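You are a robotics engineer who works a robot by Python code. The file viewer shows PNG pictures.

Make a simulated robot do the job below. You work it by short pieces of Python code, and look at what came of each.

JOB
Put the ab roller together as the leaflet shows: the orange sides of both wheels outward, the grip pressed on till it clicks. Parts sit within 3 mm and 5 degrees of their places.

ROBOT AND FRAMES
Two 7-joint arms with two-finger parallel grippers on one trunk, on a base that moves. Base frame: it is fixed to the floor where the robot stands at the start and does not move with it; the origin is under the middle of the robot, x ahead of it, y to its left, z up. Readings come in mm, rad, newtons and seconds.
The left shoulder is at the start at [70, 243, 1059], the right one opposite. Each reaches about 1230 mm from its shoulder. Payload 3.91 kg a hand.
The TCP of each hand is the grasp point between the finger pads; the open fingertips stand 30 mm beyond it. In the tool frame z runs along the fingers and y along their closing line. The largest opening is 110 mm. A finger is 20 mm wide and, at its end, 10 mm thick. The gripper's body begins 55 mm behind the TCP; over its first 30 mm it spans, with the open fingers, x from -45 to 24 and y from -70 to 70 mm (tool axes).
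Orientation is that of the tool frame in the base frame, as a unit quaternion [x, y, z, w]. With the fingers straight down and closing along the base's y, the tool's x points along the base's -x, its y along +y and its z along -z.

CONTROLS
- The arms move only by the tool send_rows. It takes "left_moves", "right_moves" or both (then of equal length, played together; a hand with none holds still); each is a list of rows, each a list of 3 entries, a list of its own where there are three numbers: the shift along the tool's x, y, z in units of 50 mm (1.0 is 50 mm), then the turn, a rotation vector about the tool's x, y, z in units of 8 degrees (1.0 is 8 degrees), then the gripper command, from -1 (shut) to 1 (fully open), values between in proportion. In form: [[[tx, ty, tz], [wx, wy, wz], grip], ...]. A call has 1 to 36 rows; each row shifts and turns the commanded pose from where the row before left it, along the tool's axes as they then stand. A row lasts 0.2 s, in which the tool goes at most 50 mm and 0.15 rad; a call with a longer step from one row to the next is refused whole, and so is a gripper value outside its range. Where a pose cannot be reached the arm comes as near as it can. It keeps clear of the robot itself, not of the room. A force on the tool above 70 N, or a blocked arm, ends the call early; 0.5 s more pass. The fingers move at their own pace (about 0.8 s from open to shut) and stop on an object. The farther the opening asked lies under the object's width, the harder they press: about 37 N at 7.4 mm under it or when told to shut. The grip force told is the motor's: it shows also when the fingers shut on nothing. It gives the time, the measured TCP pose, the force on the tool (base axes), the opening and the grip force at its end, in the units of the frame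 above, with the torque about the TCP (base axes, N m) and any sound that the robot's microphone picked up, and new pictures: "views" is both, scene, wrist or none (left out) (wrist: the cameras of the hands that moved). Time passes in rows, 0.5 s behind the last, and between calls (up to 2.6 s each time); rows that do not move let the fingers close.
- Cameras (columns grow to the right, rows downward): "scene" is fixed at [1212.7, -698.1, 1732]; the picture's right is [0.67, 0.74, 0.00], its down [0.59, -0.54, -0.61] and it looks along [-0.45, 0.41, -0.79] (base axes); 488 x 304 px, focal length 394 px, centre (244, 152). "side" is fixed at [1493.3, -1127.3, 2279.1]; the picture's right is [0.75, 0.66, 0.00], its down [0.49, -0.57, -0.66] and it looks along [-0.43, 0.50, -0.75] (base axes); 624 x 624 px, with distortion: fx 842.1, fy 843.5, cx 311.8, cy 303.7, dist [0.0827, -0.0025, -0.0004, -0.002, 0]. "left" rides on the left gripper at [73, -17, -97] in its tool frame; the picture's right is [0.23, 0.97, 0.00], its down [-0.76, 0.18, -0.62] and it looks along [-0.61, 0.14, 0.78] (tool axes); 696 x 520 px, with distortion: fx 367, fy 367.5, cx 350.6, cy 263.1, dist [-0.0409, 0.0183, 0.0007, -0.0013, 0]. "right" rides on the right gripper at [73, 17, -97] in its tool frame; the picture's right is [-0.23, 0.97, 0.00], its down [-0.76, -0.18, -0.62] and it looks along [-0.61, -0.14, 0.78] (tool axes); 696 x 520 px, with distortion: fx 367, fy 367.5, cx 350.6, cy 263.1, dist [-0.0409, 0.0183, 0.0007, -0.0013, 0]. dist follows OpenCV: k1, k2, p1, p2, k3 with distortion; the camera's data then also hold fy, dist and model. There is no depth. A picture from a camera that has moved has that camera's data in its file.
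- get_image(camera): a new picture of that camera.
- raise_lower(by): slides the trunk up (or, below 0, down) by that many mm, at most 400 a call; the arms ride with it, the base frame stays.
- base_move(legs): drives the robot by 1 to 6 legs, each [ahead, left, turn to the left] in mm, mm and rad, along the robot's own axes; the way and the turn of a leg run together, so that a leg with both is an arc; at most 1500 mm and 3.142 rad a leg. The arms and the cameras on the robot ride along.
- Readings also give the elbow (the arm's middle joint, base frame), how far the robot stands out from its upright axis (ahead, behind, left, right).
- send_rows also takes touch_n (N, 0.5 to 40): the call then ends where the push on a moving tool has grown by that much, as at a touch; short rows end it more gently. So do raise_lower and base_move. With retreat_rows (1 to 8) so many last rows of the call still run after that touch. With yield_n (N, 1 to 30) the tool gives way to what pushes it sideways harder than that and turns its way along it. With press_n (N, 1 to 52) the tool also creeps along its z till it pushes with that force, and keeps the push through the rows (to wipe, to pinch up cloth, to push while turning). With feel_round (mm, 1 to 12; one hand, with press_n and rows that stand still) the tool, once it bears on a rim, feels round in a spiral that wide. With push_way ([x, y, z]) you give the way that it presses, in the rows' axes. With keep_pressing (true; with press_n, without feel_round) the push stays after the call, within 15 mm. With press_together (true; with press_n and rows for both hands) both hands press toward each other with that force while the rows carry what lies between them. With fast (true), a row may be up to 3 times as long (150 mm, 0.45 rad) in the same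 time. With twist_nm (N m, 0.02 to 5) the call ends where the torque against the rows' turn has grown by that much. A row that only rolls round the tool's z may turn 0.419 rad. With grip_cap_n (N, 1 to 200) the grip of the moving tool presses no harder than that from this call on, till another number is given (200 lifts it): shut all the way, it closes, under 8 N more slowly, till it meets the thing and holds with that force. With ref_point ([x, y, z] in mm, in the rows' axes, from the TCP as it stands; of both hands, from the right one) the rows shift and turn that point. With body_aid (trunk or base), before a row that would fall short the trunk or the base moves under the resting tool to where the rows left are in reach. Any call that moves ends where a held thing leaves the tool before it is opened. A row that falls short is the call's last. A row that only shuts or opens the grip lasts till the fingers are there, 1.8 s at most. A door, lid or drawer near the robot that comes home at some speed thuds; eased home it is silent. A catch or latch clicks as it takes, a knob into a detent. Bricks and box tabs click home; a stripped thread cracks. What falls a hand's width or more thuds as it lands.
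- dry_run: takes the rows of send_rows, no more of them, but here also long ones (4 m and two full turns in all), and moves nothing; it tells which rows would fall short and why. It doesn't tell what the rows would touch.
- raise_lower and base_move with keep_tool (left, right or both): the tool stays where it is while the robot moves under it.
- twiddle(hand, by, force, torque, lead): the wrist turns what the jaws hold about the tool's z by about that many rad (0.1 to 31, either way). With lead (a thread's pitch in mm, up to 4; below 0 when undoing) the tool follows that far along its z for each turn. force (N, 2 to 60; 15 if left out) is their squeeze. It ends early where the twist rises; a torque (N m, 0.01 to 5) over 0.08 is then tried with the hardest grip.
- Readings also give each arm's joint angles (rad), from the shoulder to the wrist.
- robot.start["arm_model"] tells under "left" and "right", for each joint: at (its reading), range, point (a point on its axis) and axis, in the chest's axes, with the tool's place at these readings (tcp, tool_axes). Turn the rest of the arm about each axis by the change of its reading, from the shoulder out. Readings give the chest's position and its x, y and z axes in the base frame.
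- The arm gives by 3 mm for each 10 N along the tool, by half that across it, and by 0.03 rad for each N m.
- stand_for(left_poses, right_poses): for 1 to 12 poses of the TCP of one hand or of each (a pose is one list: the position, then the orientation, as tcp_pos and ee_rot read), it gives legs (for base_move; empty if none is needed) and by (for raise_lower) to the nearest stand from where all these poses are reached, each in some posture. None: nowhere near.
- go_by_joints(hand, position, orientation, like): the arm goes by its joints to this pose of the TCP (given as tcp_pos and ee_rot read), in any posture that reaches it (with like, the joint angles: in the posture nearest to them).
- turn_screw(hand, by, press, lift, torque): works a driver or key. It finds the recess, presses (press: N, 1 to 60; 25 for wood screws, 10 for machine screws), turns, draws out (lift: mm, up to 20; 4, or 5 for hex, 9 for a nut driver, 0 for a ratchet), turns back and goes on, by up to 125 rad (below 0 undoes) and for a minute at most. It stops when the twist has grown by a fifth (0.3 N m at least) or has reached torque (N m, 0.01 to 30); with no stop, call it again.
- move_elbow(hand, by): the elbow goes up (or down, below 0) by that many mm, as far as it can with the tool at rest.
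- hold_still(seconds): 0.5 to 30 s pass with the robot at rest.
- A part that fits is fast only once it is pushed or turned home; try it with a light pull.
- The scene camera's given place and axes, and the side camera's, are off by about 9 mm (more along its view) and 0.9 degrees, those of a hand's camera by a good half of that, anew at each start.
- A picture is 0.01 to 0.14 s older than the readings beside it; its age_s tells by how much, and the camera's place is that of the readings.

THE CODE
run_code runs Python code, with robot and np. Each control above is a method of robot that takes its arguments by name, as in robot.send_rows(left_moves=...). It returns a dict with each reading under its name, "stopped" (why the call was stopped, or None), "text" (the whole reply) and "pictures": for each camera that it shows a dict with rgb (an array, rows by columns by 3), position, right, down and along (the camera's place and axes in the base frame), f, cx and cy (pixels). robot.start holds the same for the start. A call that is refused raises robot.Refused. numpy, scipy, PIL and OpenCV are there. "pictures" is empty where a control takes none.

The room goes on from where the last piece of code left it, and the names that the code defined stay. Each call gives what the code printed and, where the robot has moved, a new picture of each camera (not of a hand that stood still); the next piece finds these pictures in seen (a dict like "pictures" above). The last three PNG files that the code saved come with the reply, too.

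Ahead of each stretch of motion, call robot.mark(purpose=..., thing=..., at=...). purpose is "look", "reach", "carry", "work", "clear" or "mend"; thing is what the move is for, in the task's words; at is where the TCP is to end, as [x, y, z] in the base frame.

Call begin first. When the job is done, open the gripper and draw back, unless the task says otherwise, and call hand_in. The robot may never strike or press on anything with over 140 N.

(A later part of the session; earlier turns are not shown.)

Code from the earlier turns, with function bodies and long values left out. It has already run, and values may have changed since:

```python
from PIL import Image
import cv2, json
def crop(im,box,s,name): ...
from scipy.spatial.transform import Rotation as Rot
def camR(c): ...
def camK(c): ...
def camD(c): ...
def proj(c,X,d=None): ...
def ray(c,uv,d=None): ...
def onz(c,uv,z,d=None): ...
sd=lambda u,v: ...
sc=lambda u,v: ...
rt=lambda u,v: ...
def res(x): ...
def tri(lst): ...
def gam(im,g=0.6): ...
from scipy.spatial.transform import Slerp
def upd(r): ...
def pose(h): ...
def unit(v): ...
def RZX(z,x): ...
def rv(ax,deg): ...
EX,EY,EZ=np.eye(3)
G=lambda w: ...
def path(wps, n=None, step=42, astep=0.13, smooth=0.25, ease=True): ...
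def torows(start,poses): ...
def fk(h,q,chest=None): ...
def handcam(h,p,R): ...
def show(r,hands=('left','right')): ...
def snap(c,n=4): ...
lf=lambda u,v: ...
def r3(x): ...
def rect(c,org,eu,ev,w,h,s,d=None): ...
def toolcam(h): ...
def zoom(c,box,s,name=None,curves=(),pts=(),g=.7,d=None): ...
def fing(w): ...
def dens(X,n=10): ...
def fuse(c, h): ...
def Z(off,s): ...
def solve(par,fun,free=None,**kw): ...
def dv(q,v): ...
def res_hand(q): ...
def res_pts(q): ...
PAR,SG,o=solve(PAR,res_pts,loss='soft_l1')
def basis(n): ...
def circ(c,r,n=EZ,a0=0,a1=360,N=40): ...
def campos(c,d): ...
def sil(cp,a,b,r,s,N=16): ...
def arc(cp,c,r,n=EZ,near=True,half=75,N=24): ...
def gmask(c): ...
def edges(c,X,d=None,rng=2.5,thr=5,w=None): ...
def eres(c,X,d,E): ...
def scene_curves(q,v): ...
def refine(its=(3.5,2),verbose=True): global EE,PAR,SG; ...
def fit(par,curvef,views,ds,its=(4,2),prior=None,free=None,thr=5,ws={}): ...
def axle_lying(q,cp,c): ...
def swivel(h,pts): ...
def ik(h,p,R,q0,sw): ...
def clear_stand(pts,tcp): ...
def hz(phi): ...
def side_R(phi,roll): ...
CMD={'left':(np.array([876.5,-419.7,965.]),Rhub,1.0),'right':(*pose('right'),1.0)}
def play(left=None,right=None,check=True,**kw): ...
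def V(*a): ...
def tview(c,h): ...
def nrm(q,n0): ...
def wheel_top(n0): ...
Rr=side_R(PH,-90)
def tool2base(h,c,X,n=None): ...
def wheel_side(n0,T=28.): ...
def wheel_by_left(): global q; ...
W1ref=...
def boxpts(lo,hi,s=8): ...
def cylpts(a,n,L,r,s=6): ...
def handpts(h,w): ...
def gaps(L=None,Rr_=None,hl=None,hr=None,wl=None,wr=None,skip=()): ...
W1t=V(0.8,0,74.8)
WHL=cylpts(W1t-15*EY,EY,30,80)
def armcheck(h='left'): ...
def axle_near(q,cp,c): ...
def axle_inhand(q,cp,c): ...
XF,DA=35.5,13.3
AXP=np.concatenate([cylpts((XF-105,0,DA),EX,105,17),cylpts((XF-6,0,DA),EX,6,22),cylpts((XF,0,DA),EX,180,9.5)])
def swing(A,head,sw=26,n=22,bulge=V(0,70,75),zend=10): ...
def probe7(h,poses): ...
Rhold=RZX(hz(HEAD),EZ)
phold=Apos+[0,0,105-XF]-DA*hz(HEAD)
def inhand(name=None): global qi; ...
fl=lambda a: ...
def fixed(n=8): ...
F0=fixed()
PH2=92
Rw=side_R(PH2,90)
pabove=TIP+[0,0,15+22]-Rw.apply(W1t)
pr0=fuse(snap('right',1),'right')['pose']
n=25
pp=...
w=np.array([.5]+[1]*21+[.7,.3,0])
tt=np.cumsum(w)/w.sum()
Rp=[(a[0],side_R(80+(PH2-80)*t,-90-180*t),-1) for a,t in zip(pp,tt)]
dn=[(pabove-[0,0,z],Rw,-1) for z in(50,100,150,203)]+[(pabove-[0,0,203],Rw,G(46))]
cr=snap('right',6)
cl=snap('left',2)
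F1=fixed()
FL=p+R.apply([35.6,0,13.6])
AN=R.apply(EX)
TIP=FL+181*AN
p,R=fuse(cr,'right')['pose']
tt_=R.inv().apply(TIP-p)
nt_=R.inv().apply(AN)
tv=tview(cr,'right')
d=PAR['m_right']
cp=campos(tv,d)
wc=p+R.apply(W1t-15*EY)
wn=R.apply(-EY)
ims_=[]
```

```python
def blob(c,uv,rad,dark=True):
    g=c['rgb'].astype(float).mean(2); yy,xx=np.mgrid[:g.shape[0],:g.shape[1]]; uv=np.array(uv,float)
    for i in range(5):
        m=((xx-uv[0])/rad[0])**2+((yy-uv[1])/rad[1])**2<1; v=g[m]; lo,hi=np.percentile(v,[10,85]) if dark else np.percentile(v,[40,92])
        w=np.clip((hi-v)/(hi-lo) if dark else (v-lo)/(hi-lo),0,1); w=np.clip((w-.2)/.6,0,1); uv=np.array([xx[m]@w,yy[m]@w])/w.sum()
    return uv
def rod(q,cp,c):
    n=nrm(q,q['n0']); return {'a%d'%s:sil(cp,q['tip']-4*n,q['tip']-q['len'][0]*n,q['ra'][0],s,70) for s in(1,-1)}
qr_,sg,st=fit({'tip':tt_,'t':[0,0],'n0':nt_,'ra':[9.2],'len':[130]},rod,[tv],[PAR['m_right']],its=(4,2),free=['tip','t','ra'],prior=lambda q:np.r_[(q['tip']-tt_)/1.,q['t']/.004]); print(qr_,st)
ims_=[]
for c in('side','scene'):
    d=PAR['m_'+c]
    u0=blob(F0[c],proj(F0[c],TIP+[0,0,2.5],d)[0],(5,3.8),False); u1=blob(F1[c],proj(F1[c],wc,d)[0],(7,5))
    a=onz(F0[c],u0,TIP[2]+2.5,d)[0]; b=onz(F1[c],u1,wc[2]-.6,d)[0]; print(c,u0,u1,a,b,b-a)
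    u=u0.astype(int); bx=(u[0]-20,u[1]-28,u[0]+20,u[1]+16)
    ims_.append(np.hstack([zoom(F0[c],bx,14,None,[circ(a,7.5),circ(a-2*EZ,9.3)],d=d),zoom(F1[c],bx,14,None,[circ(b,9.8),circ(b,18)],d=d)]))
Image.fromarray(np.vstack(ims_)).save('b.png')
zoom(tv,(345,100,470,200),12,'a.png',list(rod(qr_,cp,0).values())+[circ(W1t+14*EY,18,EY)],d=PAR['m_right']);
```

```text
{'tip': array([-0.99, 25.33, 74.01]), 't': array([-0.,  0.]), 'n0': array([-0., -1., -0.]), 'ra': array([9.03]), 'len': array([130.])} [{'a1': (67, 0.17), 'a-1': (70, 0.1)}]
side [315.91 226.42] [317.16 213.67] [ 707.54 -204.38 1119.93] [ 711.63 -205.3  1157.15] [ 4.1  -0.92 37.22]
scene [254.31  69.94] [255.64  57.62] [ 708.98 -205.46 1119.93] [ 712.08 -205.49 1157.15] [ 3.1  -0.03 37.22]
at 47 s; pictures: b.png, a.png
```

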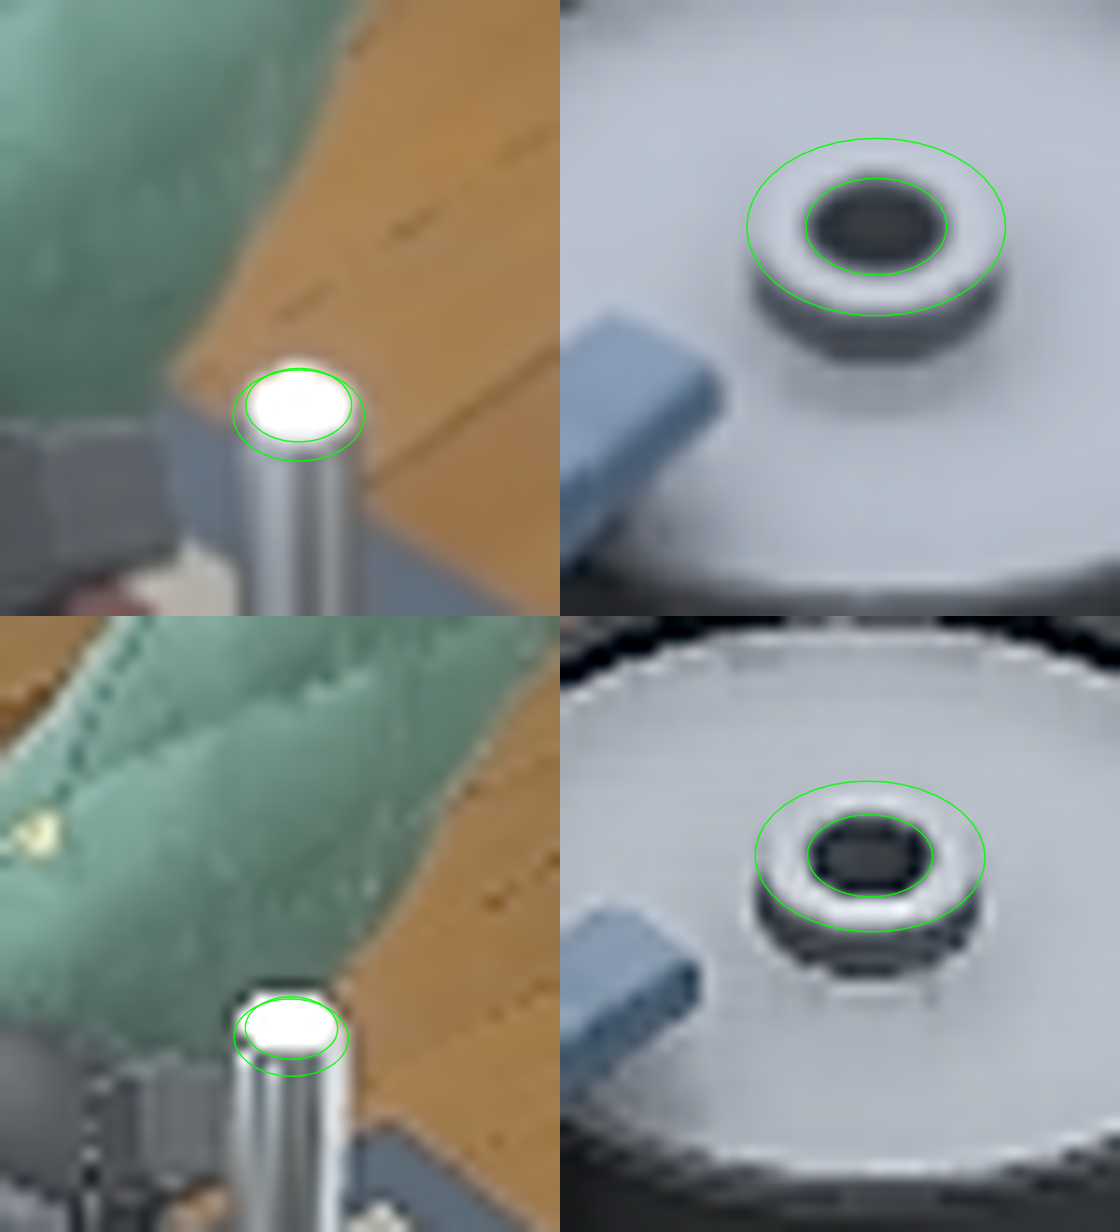

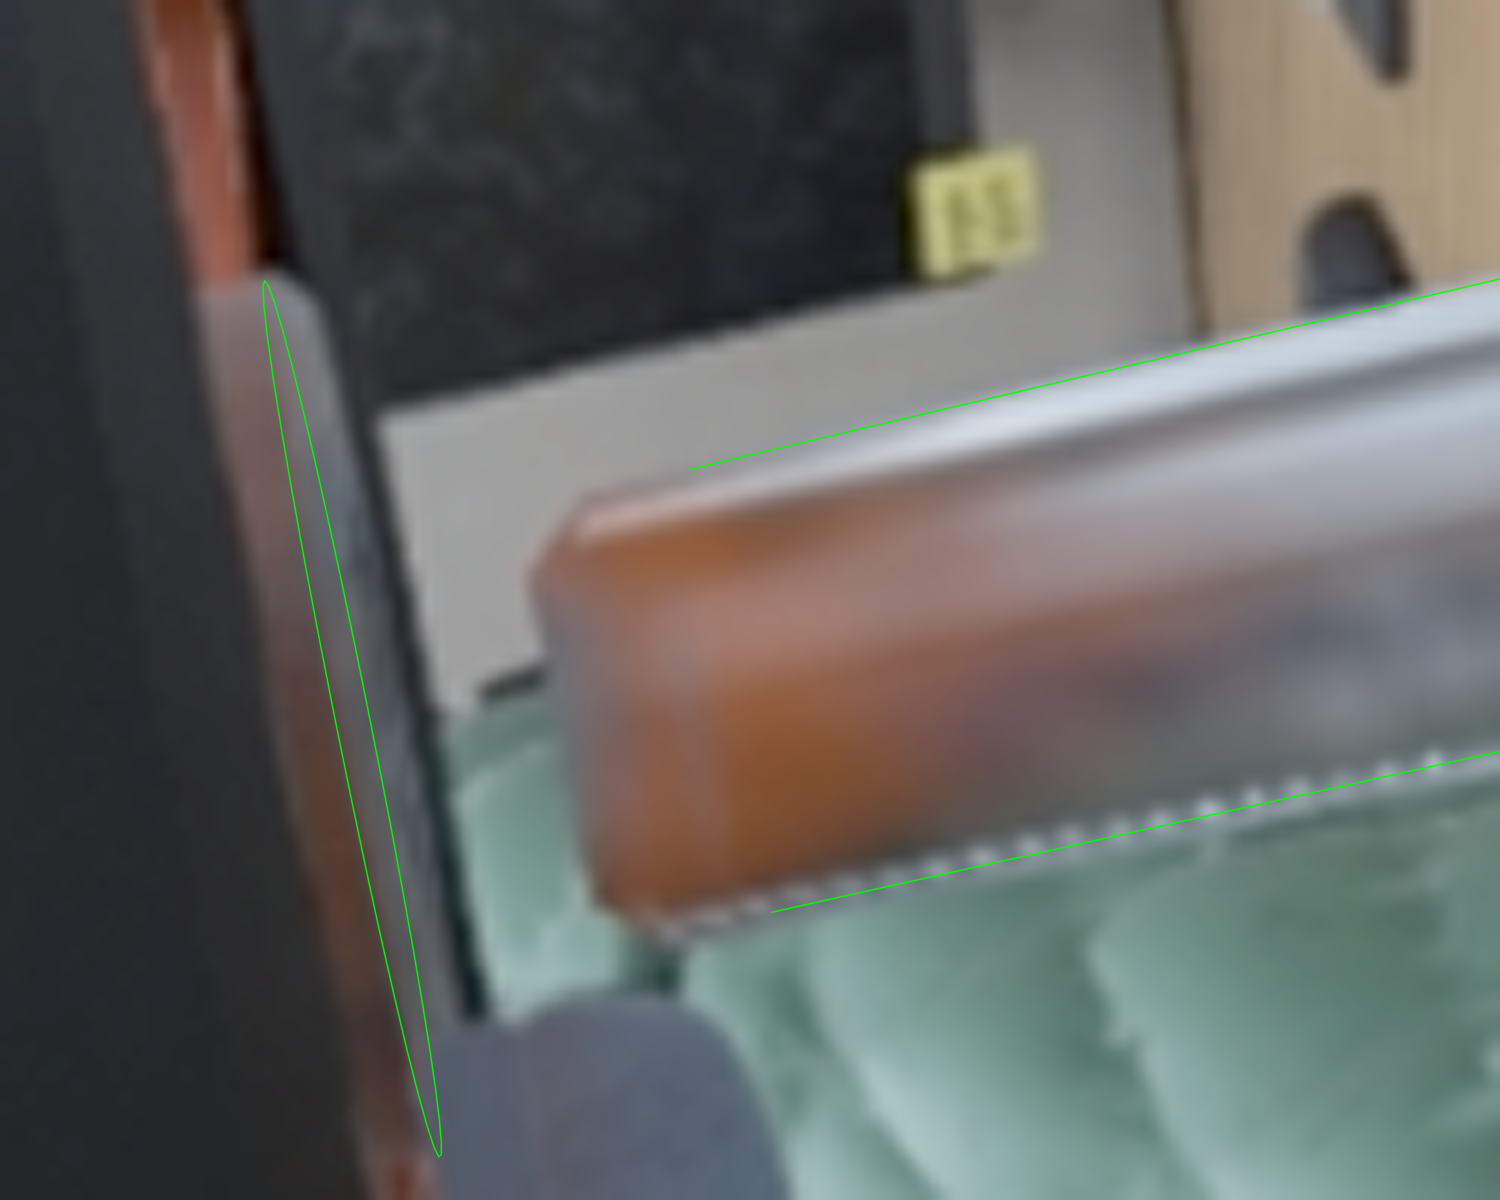

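```python
p,R,g=CMD['right']
r=play(right=[(p+V(-2.3,-.35,-4),R,g)])
def rod_right(name=None):
    global qr_
    cr=snap('right',4); tv=tview(cr,'right'); t0=qr_['tip'].copy()
    qr_,sg,st=fit(qr_,rod,[tv],[PAR['m_right']],its=(7,3,2),free=['tip','t'],prior=lambda q:np.r_[(q['tip']-t0)/2.,q['t']/.01])
    print('lateral',(W1t-qr_['tip'])@V(.92,0,.39)+.35,qr_['tip'],np.degrees(qr_['t']),st)
    if name: zoom(tv,(345,90,470,200),10,name,list(rod(qr_,campos(tv,PAR['m_right']),0).values())+[circ(W1t+14*EY,18,EY)],d=PAR['m_right'])
rod_right('a.png')
```

```text
stopped: None t 48.1
left [ 696.3 -198.5  901.5] F [0.0, -0.1, -1.7] T [0.03, 0.02, -0.01] w 33.0 g 37.2 elb [417.6, 293.0, 1161.5] q [1.506, 0.757, -2.161, 2.042, -0.709, -1.051, -0.946]
right [ 708.5 -279.1 1138.6] F [0.5, -0.3, -1.3] T [-0.15, 0.0, 0.03] w 29.6 g 36.6 elb [421.8, -857.0, 1039.4] q [1.14, 0.684, -1.126, 1.77, -0.593, 0.66, 0.368]
   right joints allow a turn about the tool's z of : [3.84, -3.84]
   right fused [ 708.91 -278.88 1138.61] off plan [ 1.52  0.66 -0.92] [-0.34  0.07  0.31]
lateral -0.4886763550793123 [ 1.66 25.31 74.93] [-0.24  0.19] [{'a1': (69, 0.15), 'a-1': (70, 0.08)}]
at 48 s; pictures: scene, right, side, a.png
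```

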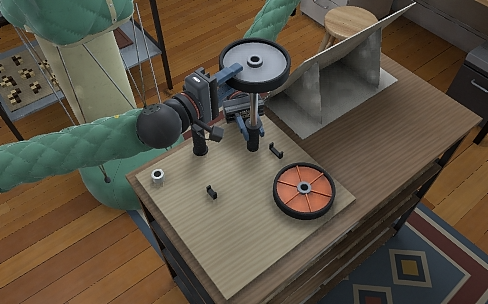

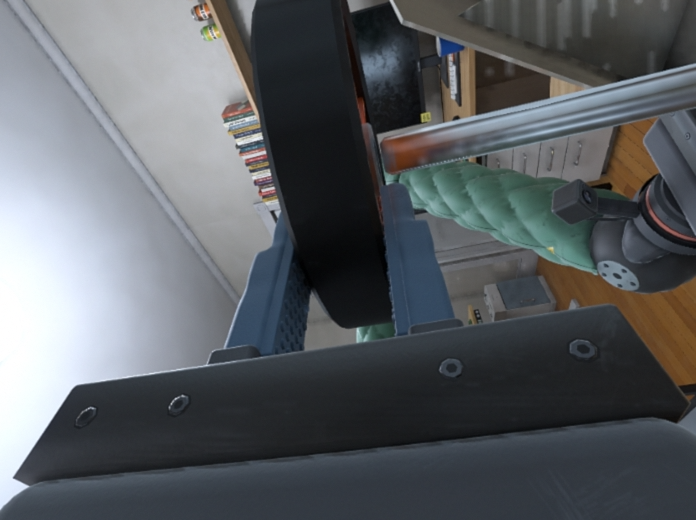

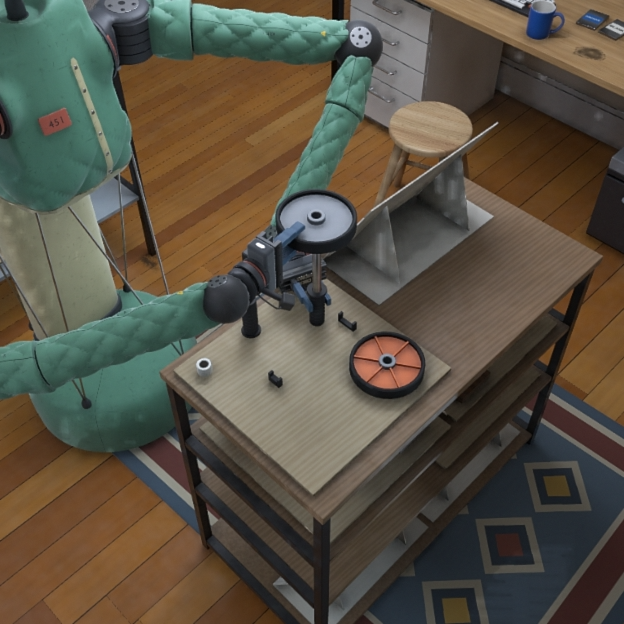

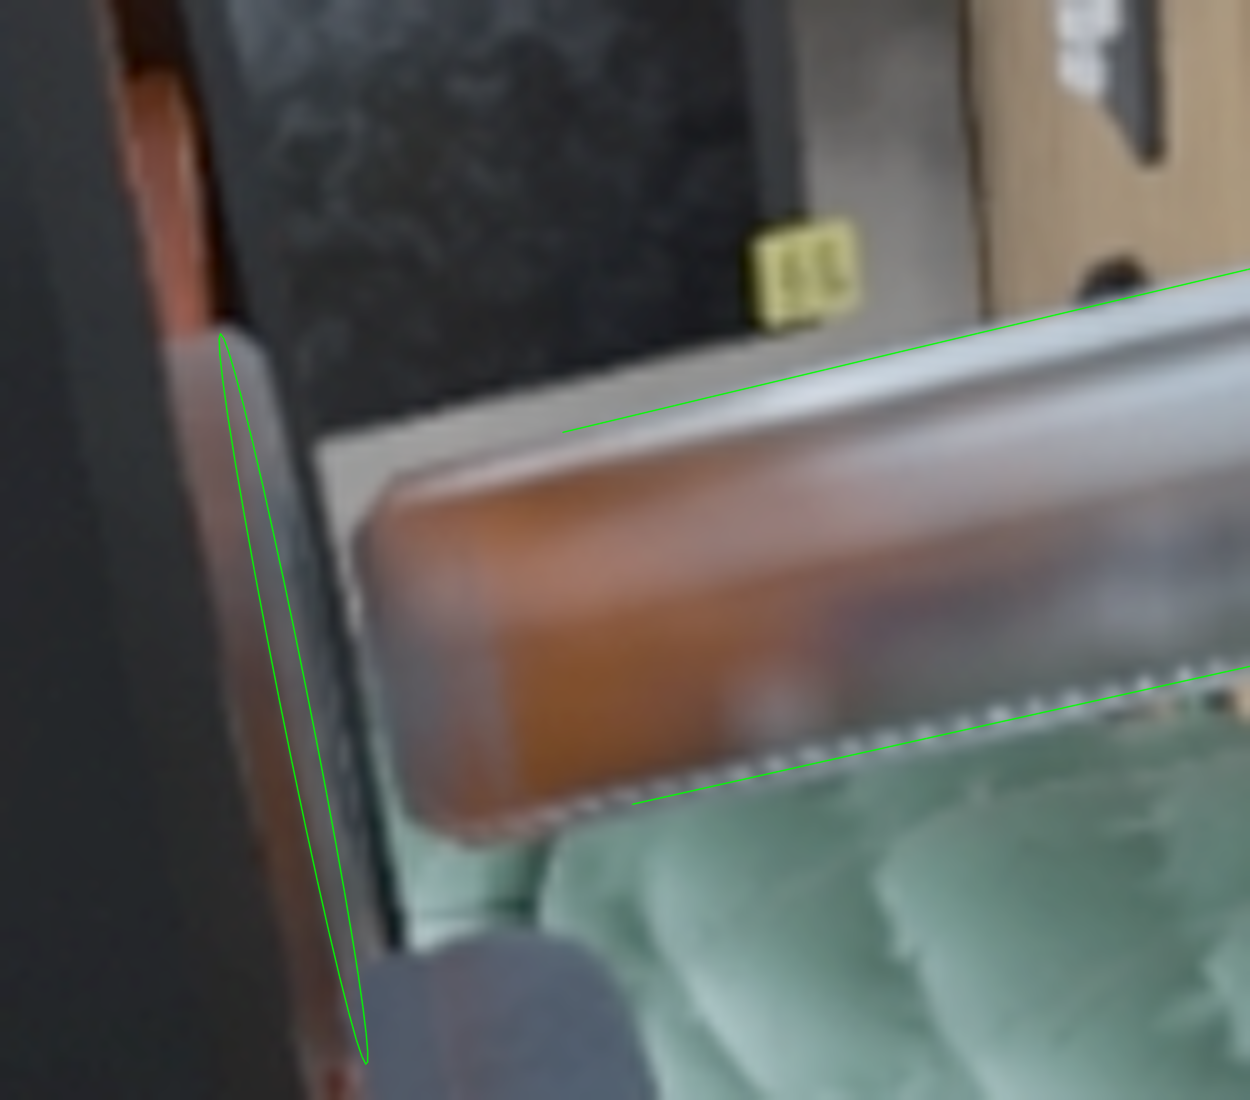

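```python
p,R,g=CMD['right']; p=p+V(.2,.5,0)
r=play(right=[(p-[0,0,z],R,g) for z in(2,4,6,8,11,15,20,25,30,35,40,45,45,45)],touch_n=6)
rod_right('a.png'); cl=inhand()
```

```text
stopped: None t 51.1
left [ 696.4 -198.5  901.5] F [1.2, 1.0, -1.6] T [0.04, 0.08, 0.0] w 33.0 g 36.8 elb [419.5, 291.8, 1160.9] q [1.506, 0.757, -2.161, 2.042, -0.707, -1.051, -0.946]
right [ 708.1 -277.3 1093.4] F [-0.1, 0.0, -2.1] T [-0.14, -0.04, 0.01] w 29.6 g 37.0 elb [410.9, -854.8, 1013.5] q [1.077, 0.674, -1.122, 1.752, -0.599, 0.672, 0.307]
   left_mean force : [0.57, -0.08, -1.48]
   right_mean force : [-0.38, 0.16, -2.2]
   right joints allow a turn about the tool's z of : [3.84, -3.665]
   right fused [ 708.3  -278.01 1093.87] off plan [ 0.72  1.03 -0.66] [-0.31  0.01  0.37]
lateral -0.025424263032076955 [ 1.6  25.32 73.87] [-0.14  0.19] [{'a1': (67, 0.26), 'a-1': (68, 0.11)}]
axle in hand [35.7  -0.01 13.63] [-0.05 -0.44]
at 51 s; pictures: scene, right, left, side, a.png
```

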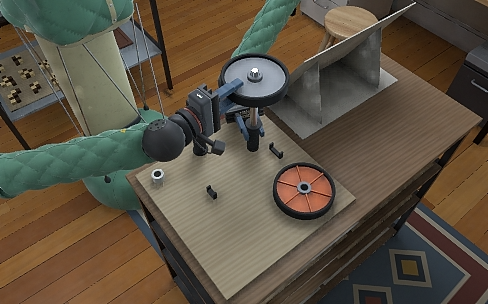

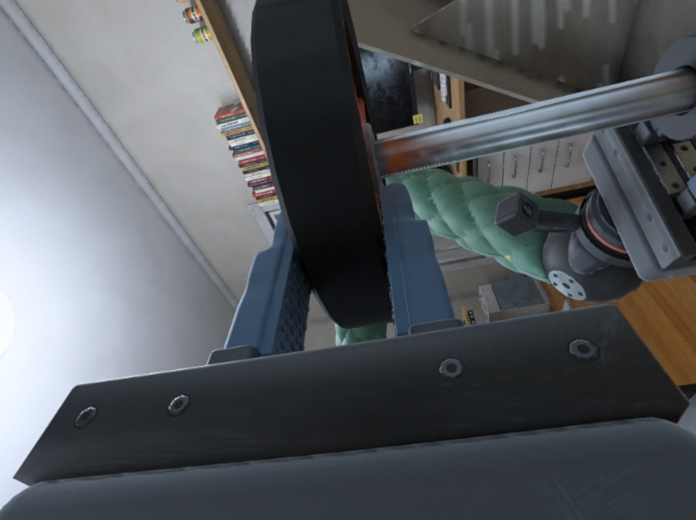

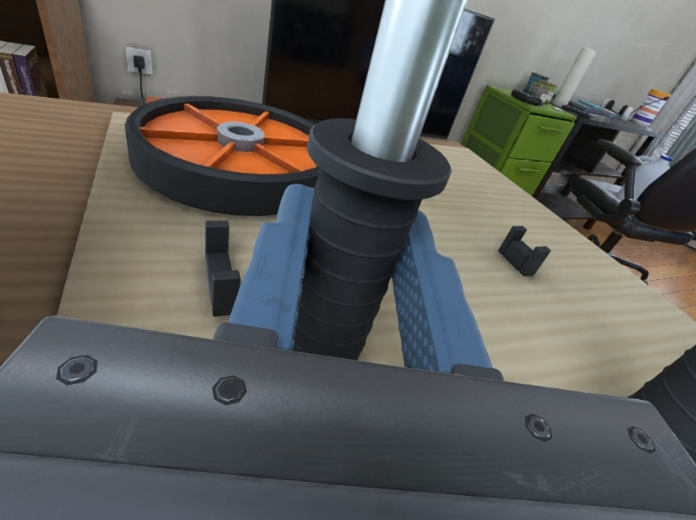

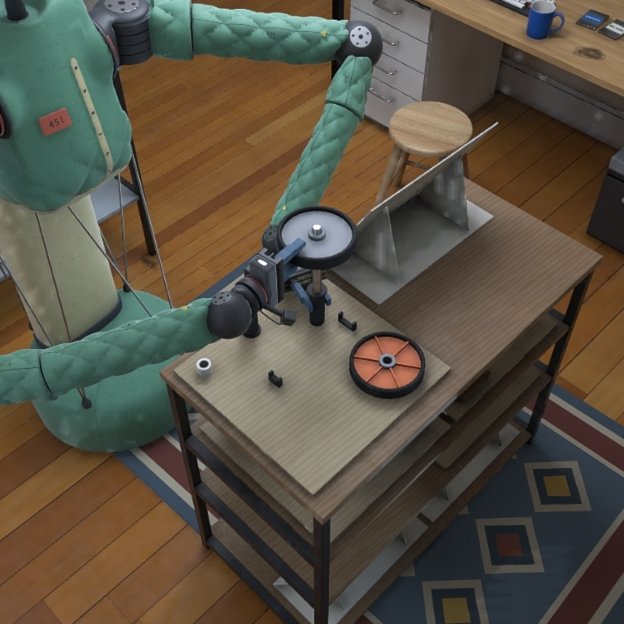

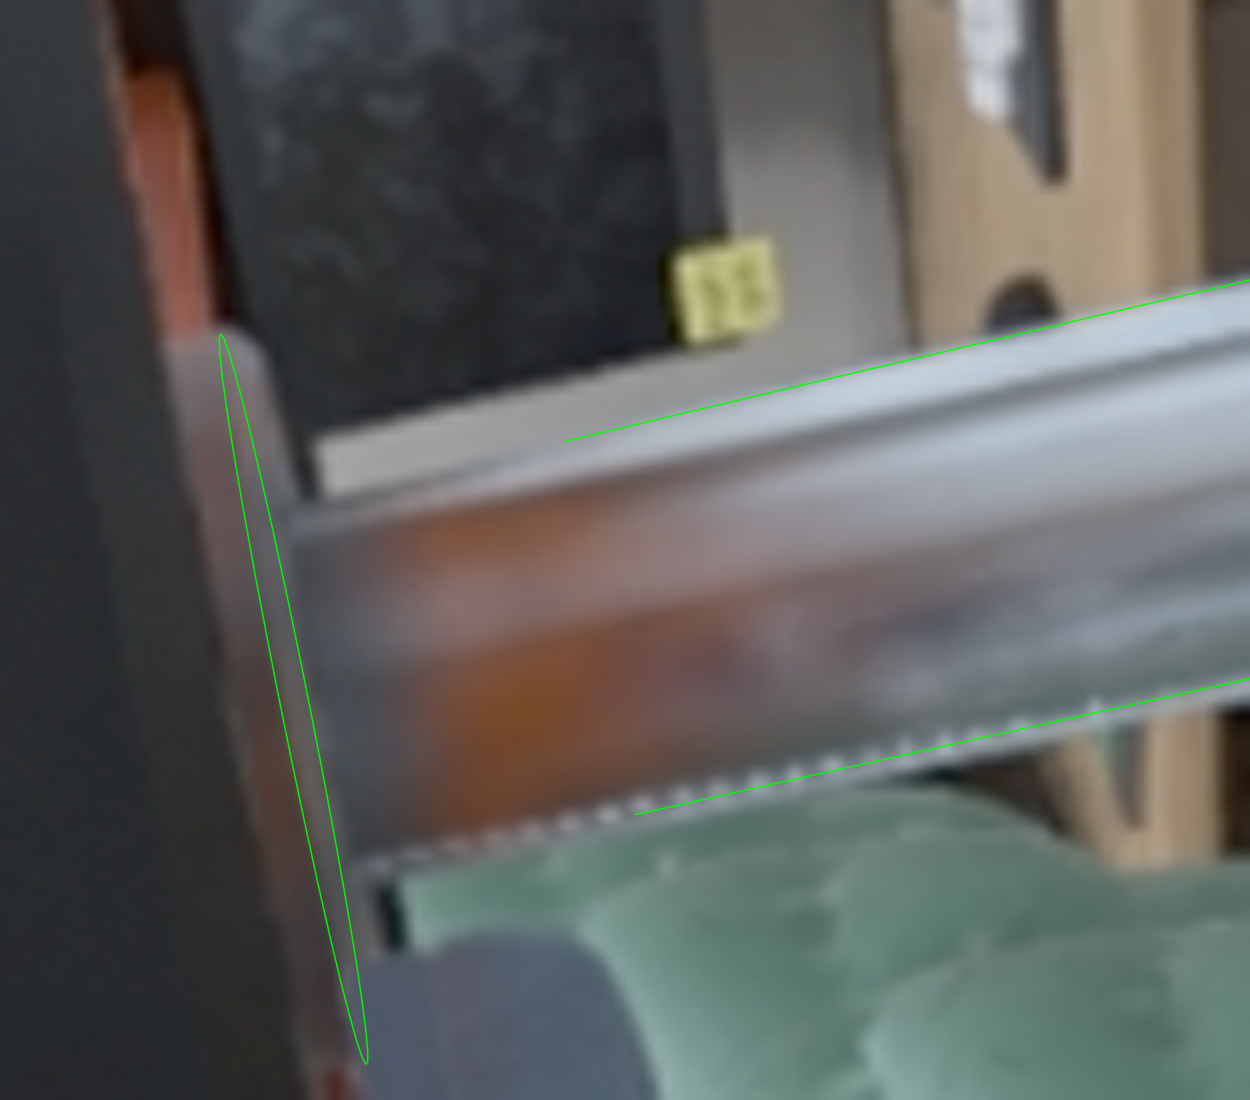

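```python
p,R,g=CMD['right']
r=play(right=[(p+V(.4,.3,0)*z/130-[0,0,z],R,g) for z in(8,24,42,60,78,96,112,124,131)])
p,R,g=CMD['right']
r=play(right=[(p-[0,0,z],R,g) for z in(3,6,8,9.5,11,12.5,14,15.5,17)],touch_n=3)
cl=snap('left',4); zoom(tview(cl,'left'),(100,0,696,370),2.5,'a.png');
```

```text
stopped: None t 53.3
left [ 694.9 -198.7  900.9] F [1.8, -2.5, -1.8] T [0.17, 0.1, -0.02] w 33.0 g 37.0 elb [419.3, 293.7, 1164.4] q [1.508, 0.756, -2.161, 2.042, -0.703, -1.047, -0.949]
right [ 709.9 -279.7  961.4] F [-0.9, 3.0, -1.6] T [-0.02, 0.0, 0.13] w 29.6 g 37.3 elb [383.0, -836.1, 942.3] q [0.913, 0.639, -1.117, 1.662, -0.586, 0.721, 0.105]
   right joints allow a turn about the tool's z of : [4.014, -3.491]
   right fused [ 709.93 -279.3   960.75] off plan [ 1.94 -0.56 -2.77] [-0.16  0.06  0.19]
stopped: stopped in row 4 (right hand): the force on the tool changed by as much as was asked; the commanded pose now lies on the row's line, as far along as the tool got t 54.5
left [ 694.7 -198.4  900.9] F [-0.2, -0.3, -1.7] T [0.07, 0.04, -0.01] w 33.0 g 37.0 elb [418.3, 293.8, 1163.0] q [1.508, 0.756, -2.161, 2.042, -0.707, -1.051, -0.948]
right [ 708.3 -278.3  957.6] F [-0.1, 2.0, -1.7] T [-0.16, -0.01, -0.01] w 29.6 g 37.3 elb [381.0, -836.0, 942.8] q [0.909, 0.639, -1.121, 1.662, -0.592, 0.717, 0.103]
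   right joints allow a turn about the tool's z of : [4.014, -3.491]
   stopped in row 4 (right hand) : the force on the tool changed by as much as was asked; the commanded pose now lies on the row's line, as far along as the tool got
   right fused [ 708.77 -278.17  957.63] off plan [ 0.78  0.57 11.11] [-0.39  0.04  0.08]
at 55 s; pictures: scene, right, left, side, a.png
```

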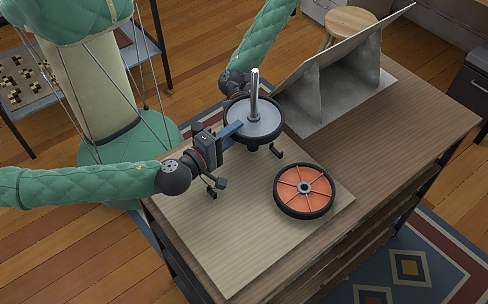

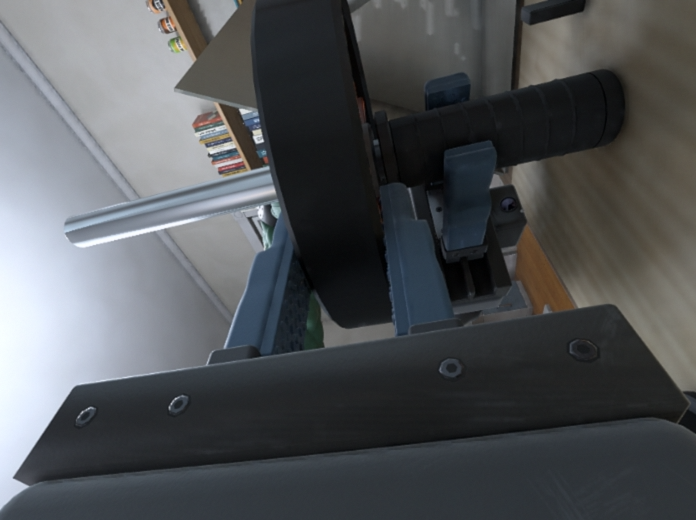

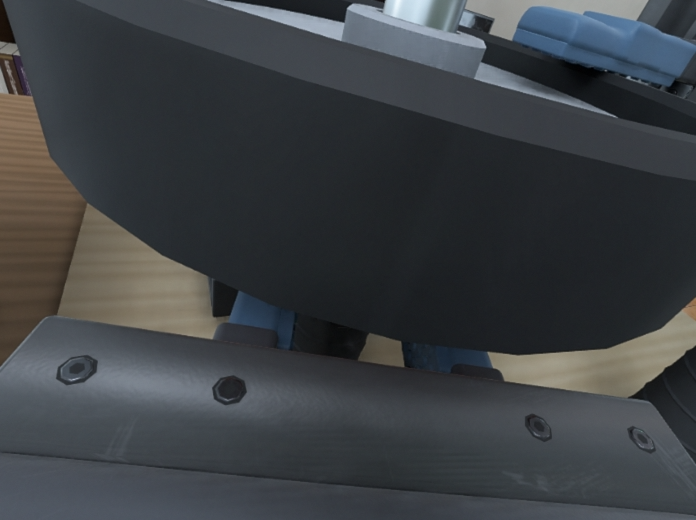

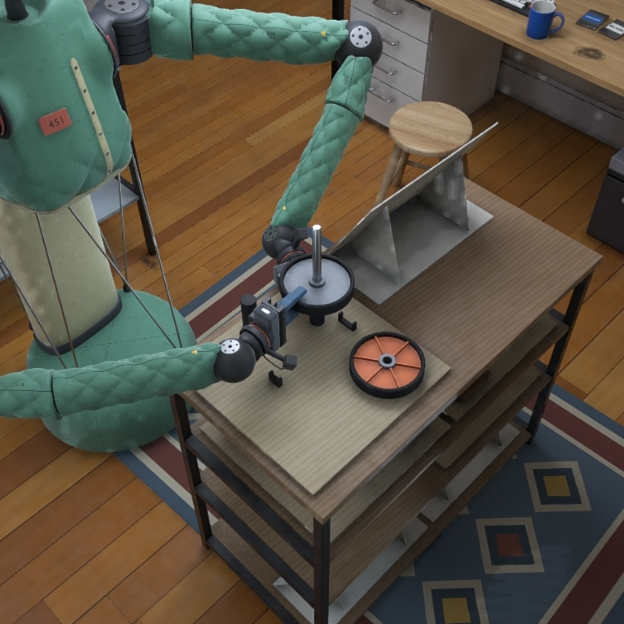

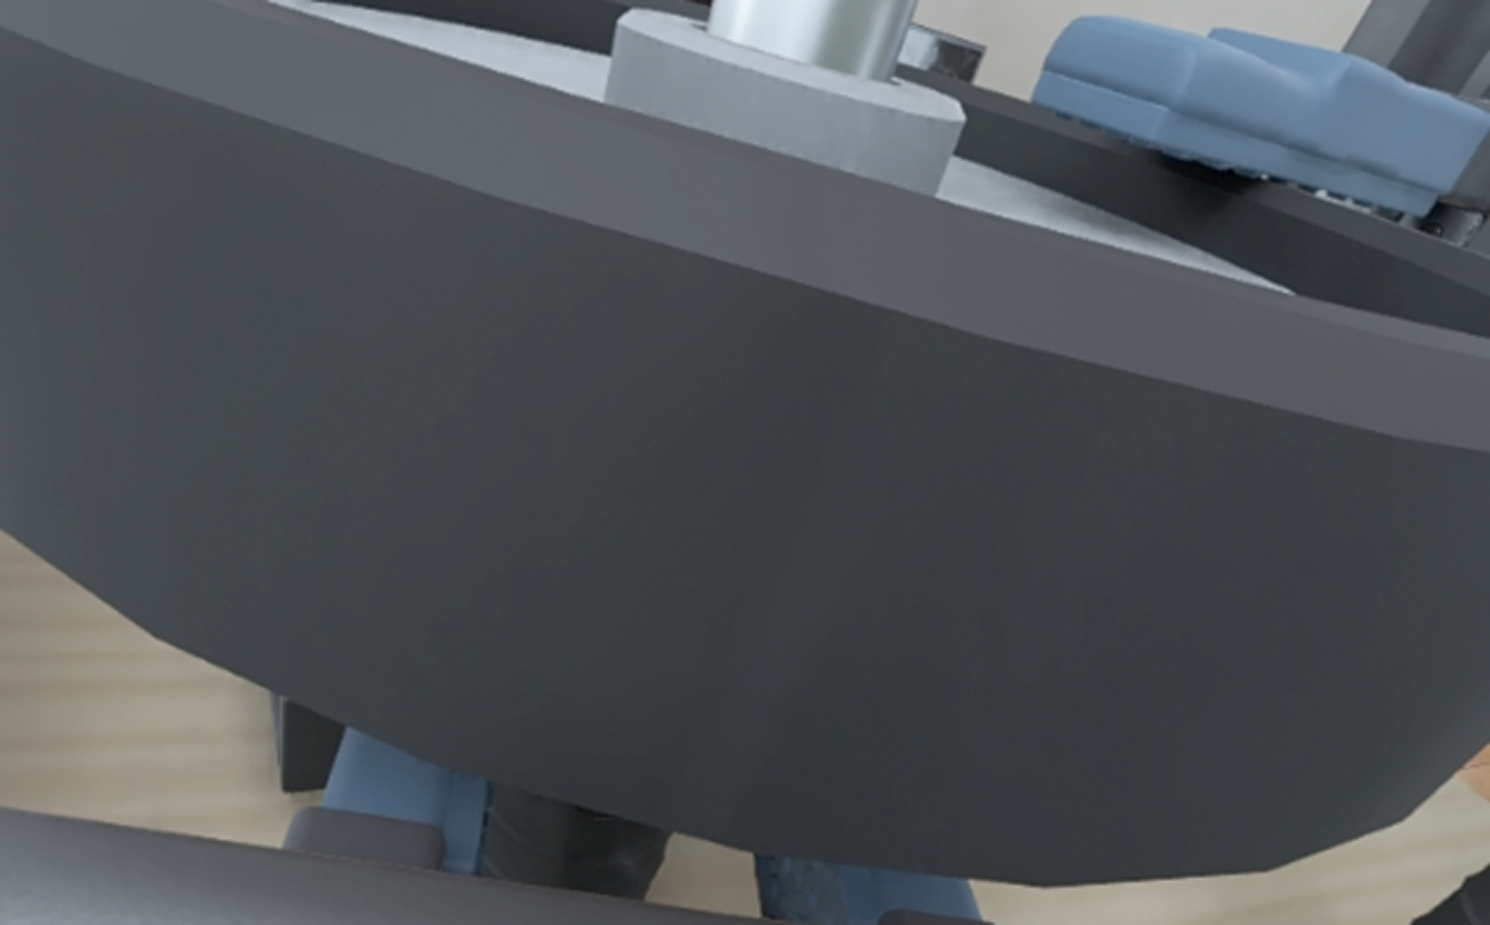

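```python
cr=snap('right',8); crf=fuse(cr,'right'); d=PAR['m_right']; cp=campos(crf,d)
def elev(c,d,A,z0,z1,half=60,s=5,g=.55,marks=()):
    cp=campos(c,d); w=unit(V(A[0]-cp[0],A[1]-cp[1],0)); u=np.cross(w,EZ)
    a=gam(rect(c,V(A[0],A[1],z1)-half*u,u,-EZ,2*half,z1-z0,s,d),g).copy()
    for z in range(int(np.ceil(z0/10)*10),int(z1),10):
        y=int((z1-z)*s); cv2.line(a,(0,y),(25,y),(0,255,0),1); cv2.putText(a,str(z),(28,y+4),0,.45,(0,255,0),1); cv2.line(a,(int(half*s)-4,y),(int(half*s)+4,y),(0,255,0),1)
    for z in marks: cv2.line(a,(0,int((z1-z)*s)),(a.shape[1],int((z1-z)*s)),(255,0,0),1)
    return a
Image.fromarray(elev(crf,d,(707,-204),820,1130,half=90,s=4.5)).save('a.png')
Image.fromarray(elev(crf,d,(707,-204),890,985,half=70,s=11)).save('b.png')
```

```text
at 55 s; pictures: a.png, b.png
```

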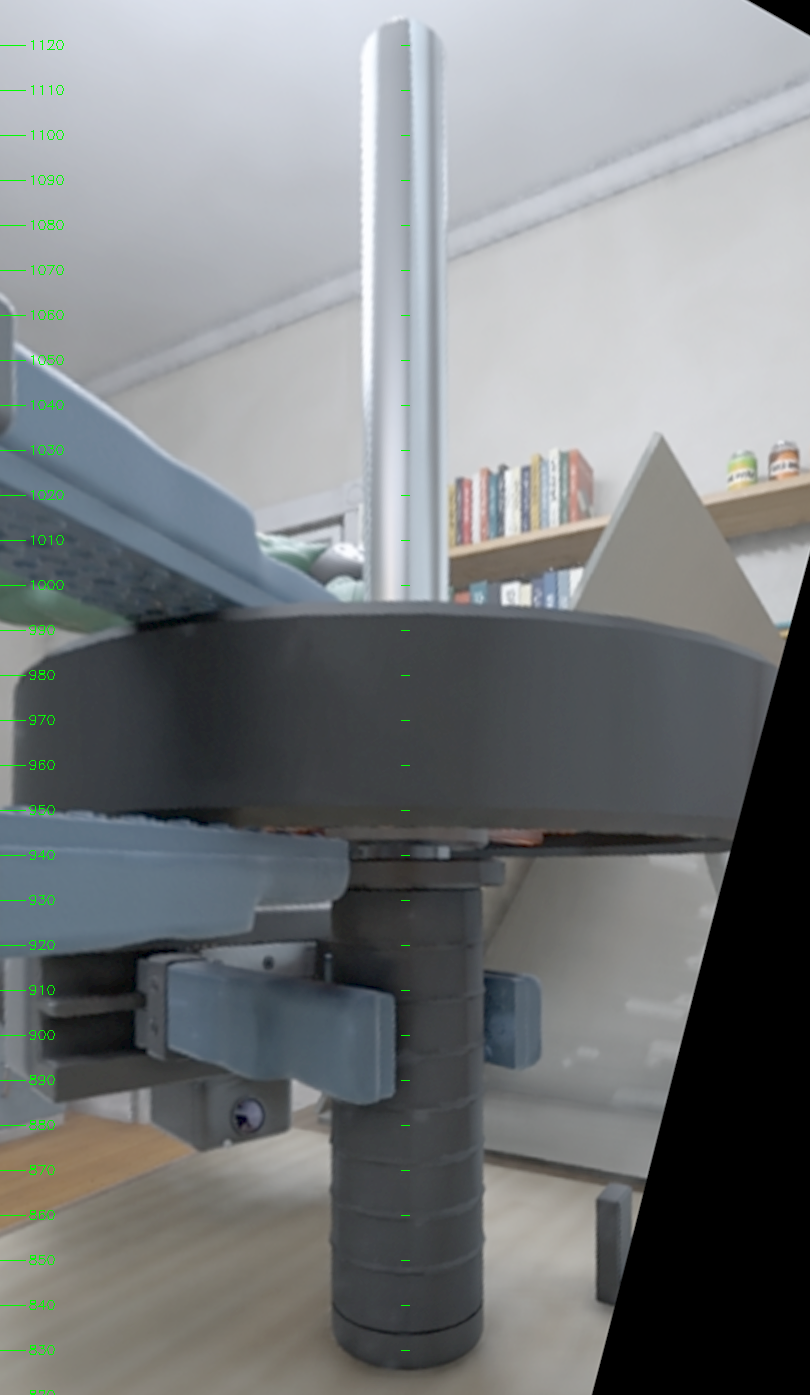

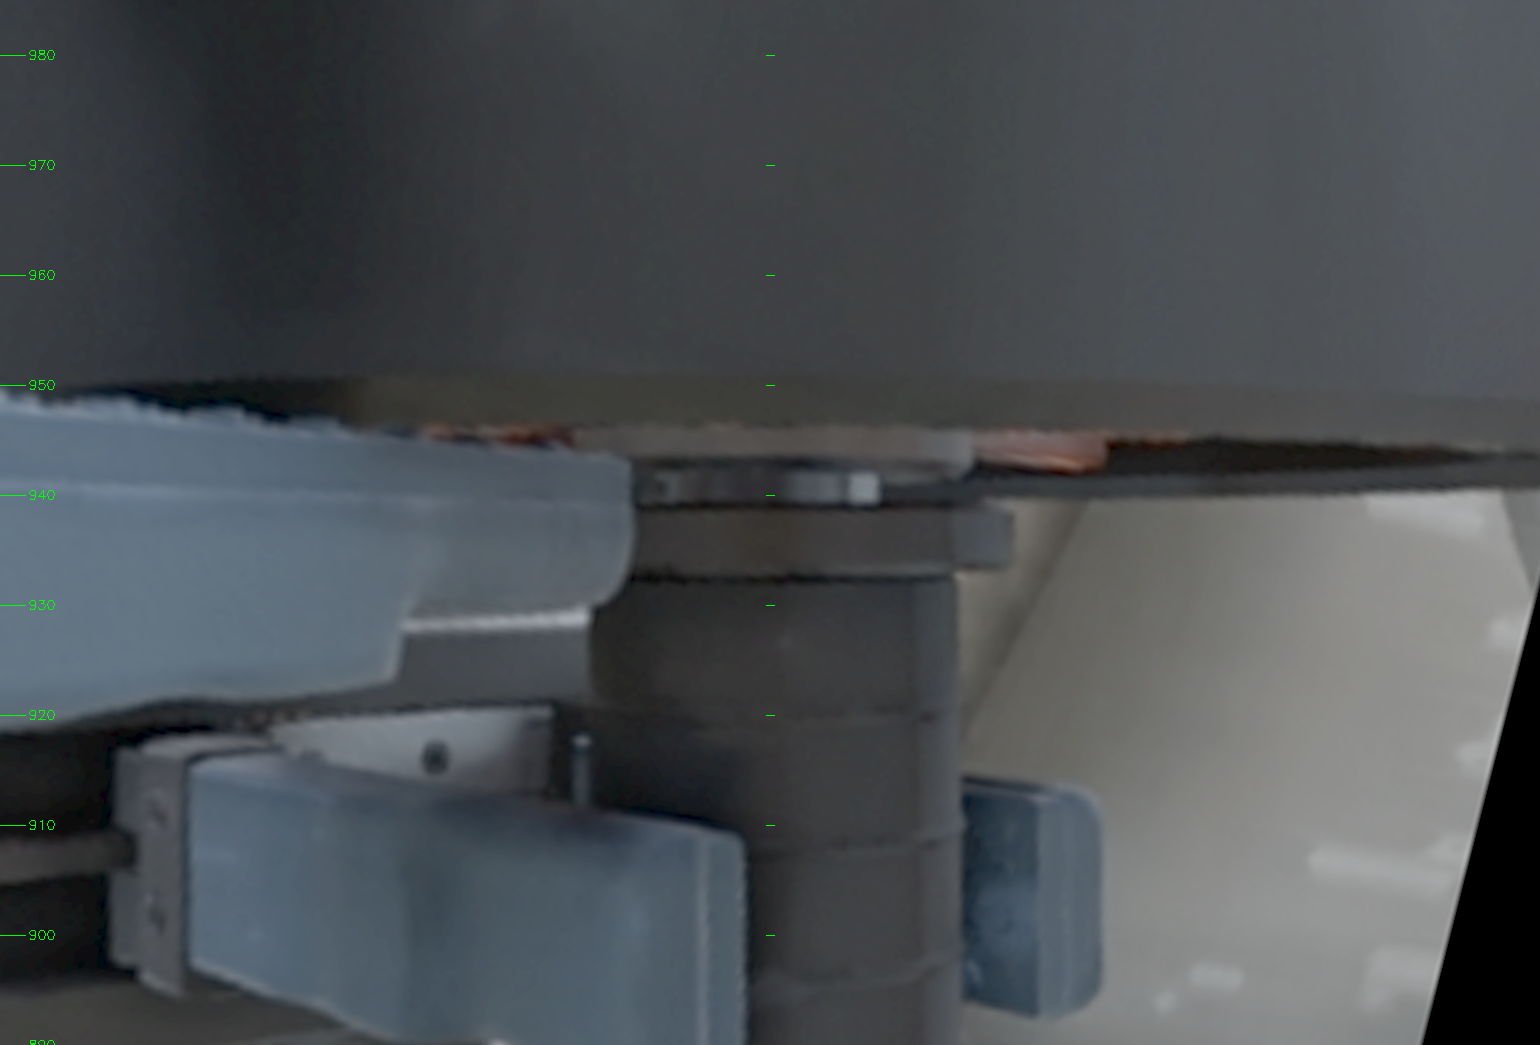

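```python
p,R,g=CMD['right']
robot.mark(purpose='clear',thing='first wheel',at=fl(p-50*R.apply(EZ)))
r=play(right=[(p,R,G(46))])
cr=snap('right',6); crf=fuse(cr,'right')
Image.fromarray(elev(crf,d,(707,-204),890,1000,half=80,s=9)).save('b.png')
TH=np.radians(55); PH3=85
zs=hz(PH3)*np.sin(TH)-EZ*np.cos(TH); Rsp=RZX(zs,EZ)
SPc=V(*PAR['SP'][:2],831.5+18); psp=SPc-20*zs
hov=psp-45*zs+[0,0,25]
Rp=path([(p,R,G(46)),(p-55*R.apply(EZ),R,G(46)),(V(690,-430,975),Slerp([0,1],Rot.concatenate([R,Rsp]))(.35),G(50)),(hov,Rsp,G(54))],smooth=.08)
print(len(Rp))
WH1=cylpts((XF,0,DA),EX,30,80); HL=np.concatenate([AXP,WH1])
gaps(None,Rp[1:],hl=HL,wl=34)
gaps(None,[(psp,Rsp,G(54))],hl=HL,wl=34)
seat=V(707,-204,969+18)-20*zs
gaps(None,[(seat+[0,0,z],Rsp,G(46)) for z in(0,30,60,90)],hl=HL,wl=34)
print(robot.dry_run(right_moves=torows(CMD['right'],Rp+[(psp,Rsp,0),(psp+[0,0,150],Rsp,0),(seat+[0,0,180],Rsp,0),(seat,Rsp,0)]))['text'])
```

```text
stopped: None t 55.1
left [ 694.4 -198.4  900.9] F [0.0, -0.2, -1.4] T [-0.01, 0.03, -0.02] w 33.0 g 37.2 elb [418.3, 293.8, 1163.0] q [1.506, 0.757, -2.161, 2.04, -0.71, -1.051, -0.946]
right [ 710.1 -279.7  957.3] F [0.8, -0.7, 0.6] T [-0.02, -0.02, 0.02] w 45.6 g 0.0 elb [379.7, -837.4, 942.7] q [0.911, 0.641, -1.121, 1.662, -0.592, 0.719, 0.105]
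   left_mean force : [0.57, -0.87, -1.62]
   right_mean force : [-0.53, 0.73, -1.01]
   right joints allow a turn about the tool's z of : [4.014, -3.491]
   right fused [ 709.74 -280.01  957.89] off plan [ 0.97 -1.84  0.26] [-0.08  0.01 -0.05]
15
{'left-board': (24, 13), 'left-stand': (35, 0), 'left-cr2': (32, 0), 'left*-board': (1, 0), 'left*-cr2': (22, 13), 'left*-right': (21, 0), 'right-sp': (42, 12), 'right-cr1': (33, 0)}
{'left-board': (24, 0), 'left-stand': (35, 0), 'left-cr2': (32, 0), 'left*-board': (1, 0), 'left*-cr2': (22, 0), 'right-board': (6, 0), 'right-sp': (11, 0)}
{'left-board': (24, 3), 'left-stand': (35, 0), 'left-cr2': (32, 0), 'left*-board': (1, 0), 'left*-cr2': (22, 3), 'left*-right': (7, 0)}
every row is in reach
at 55 s; pictures: scene, right, side, b.png
```

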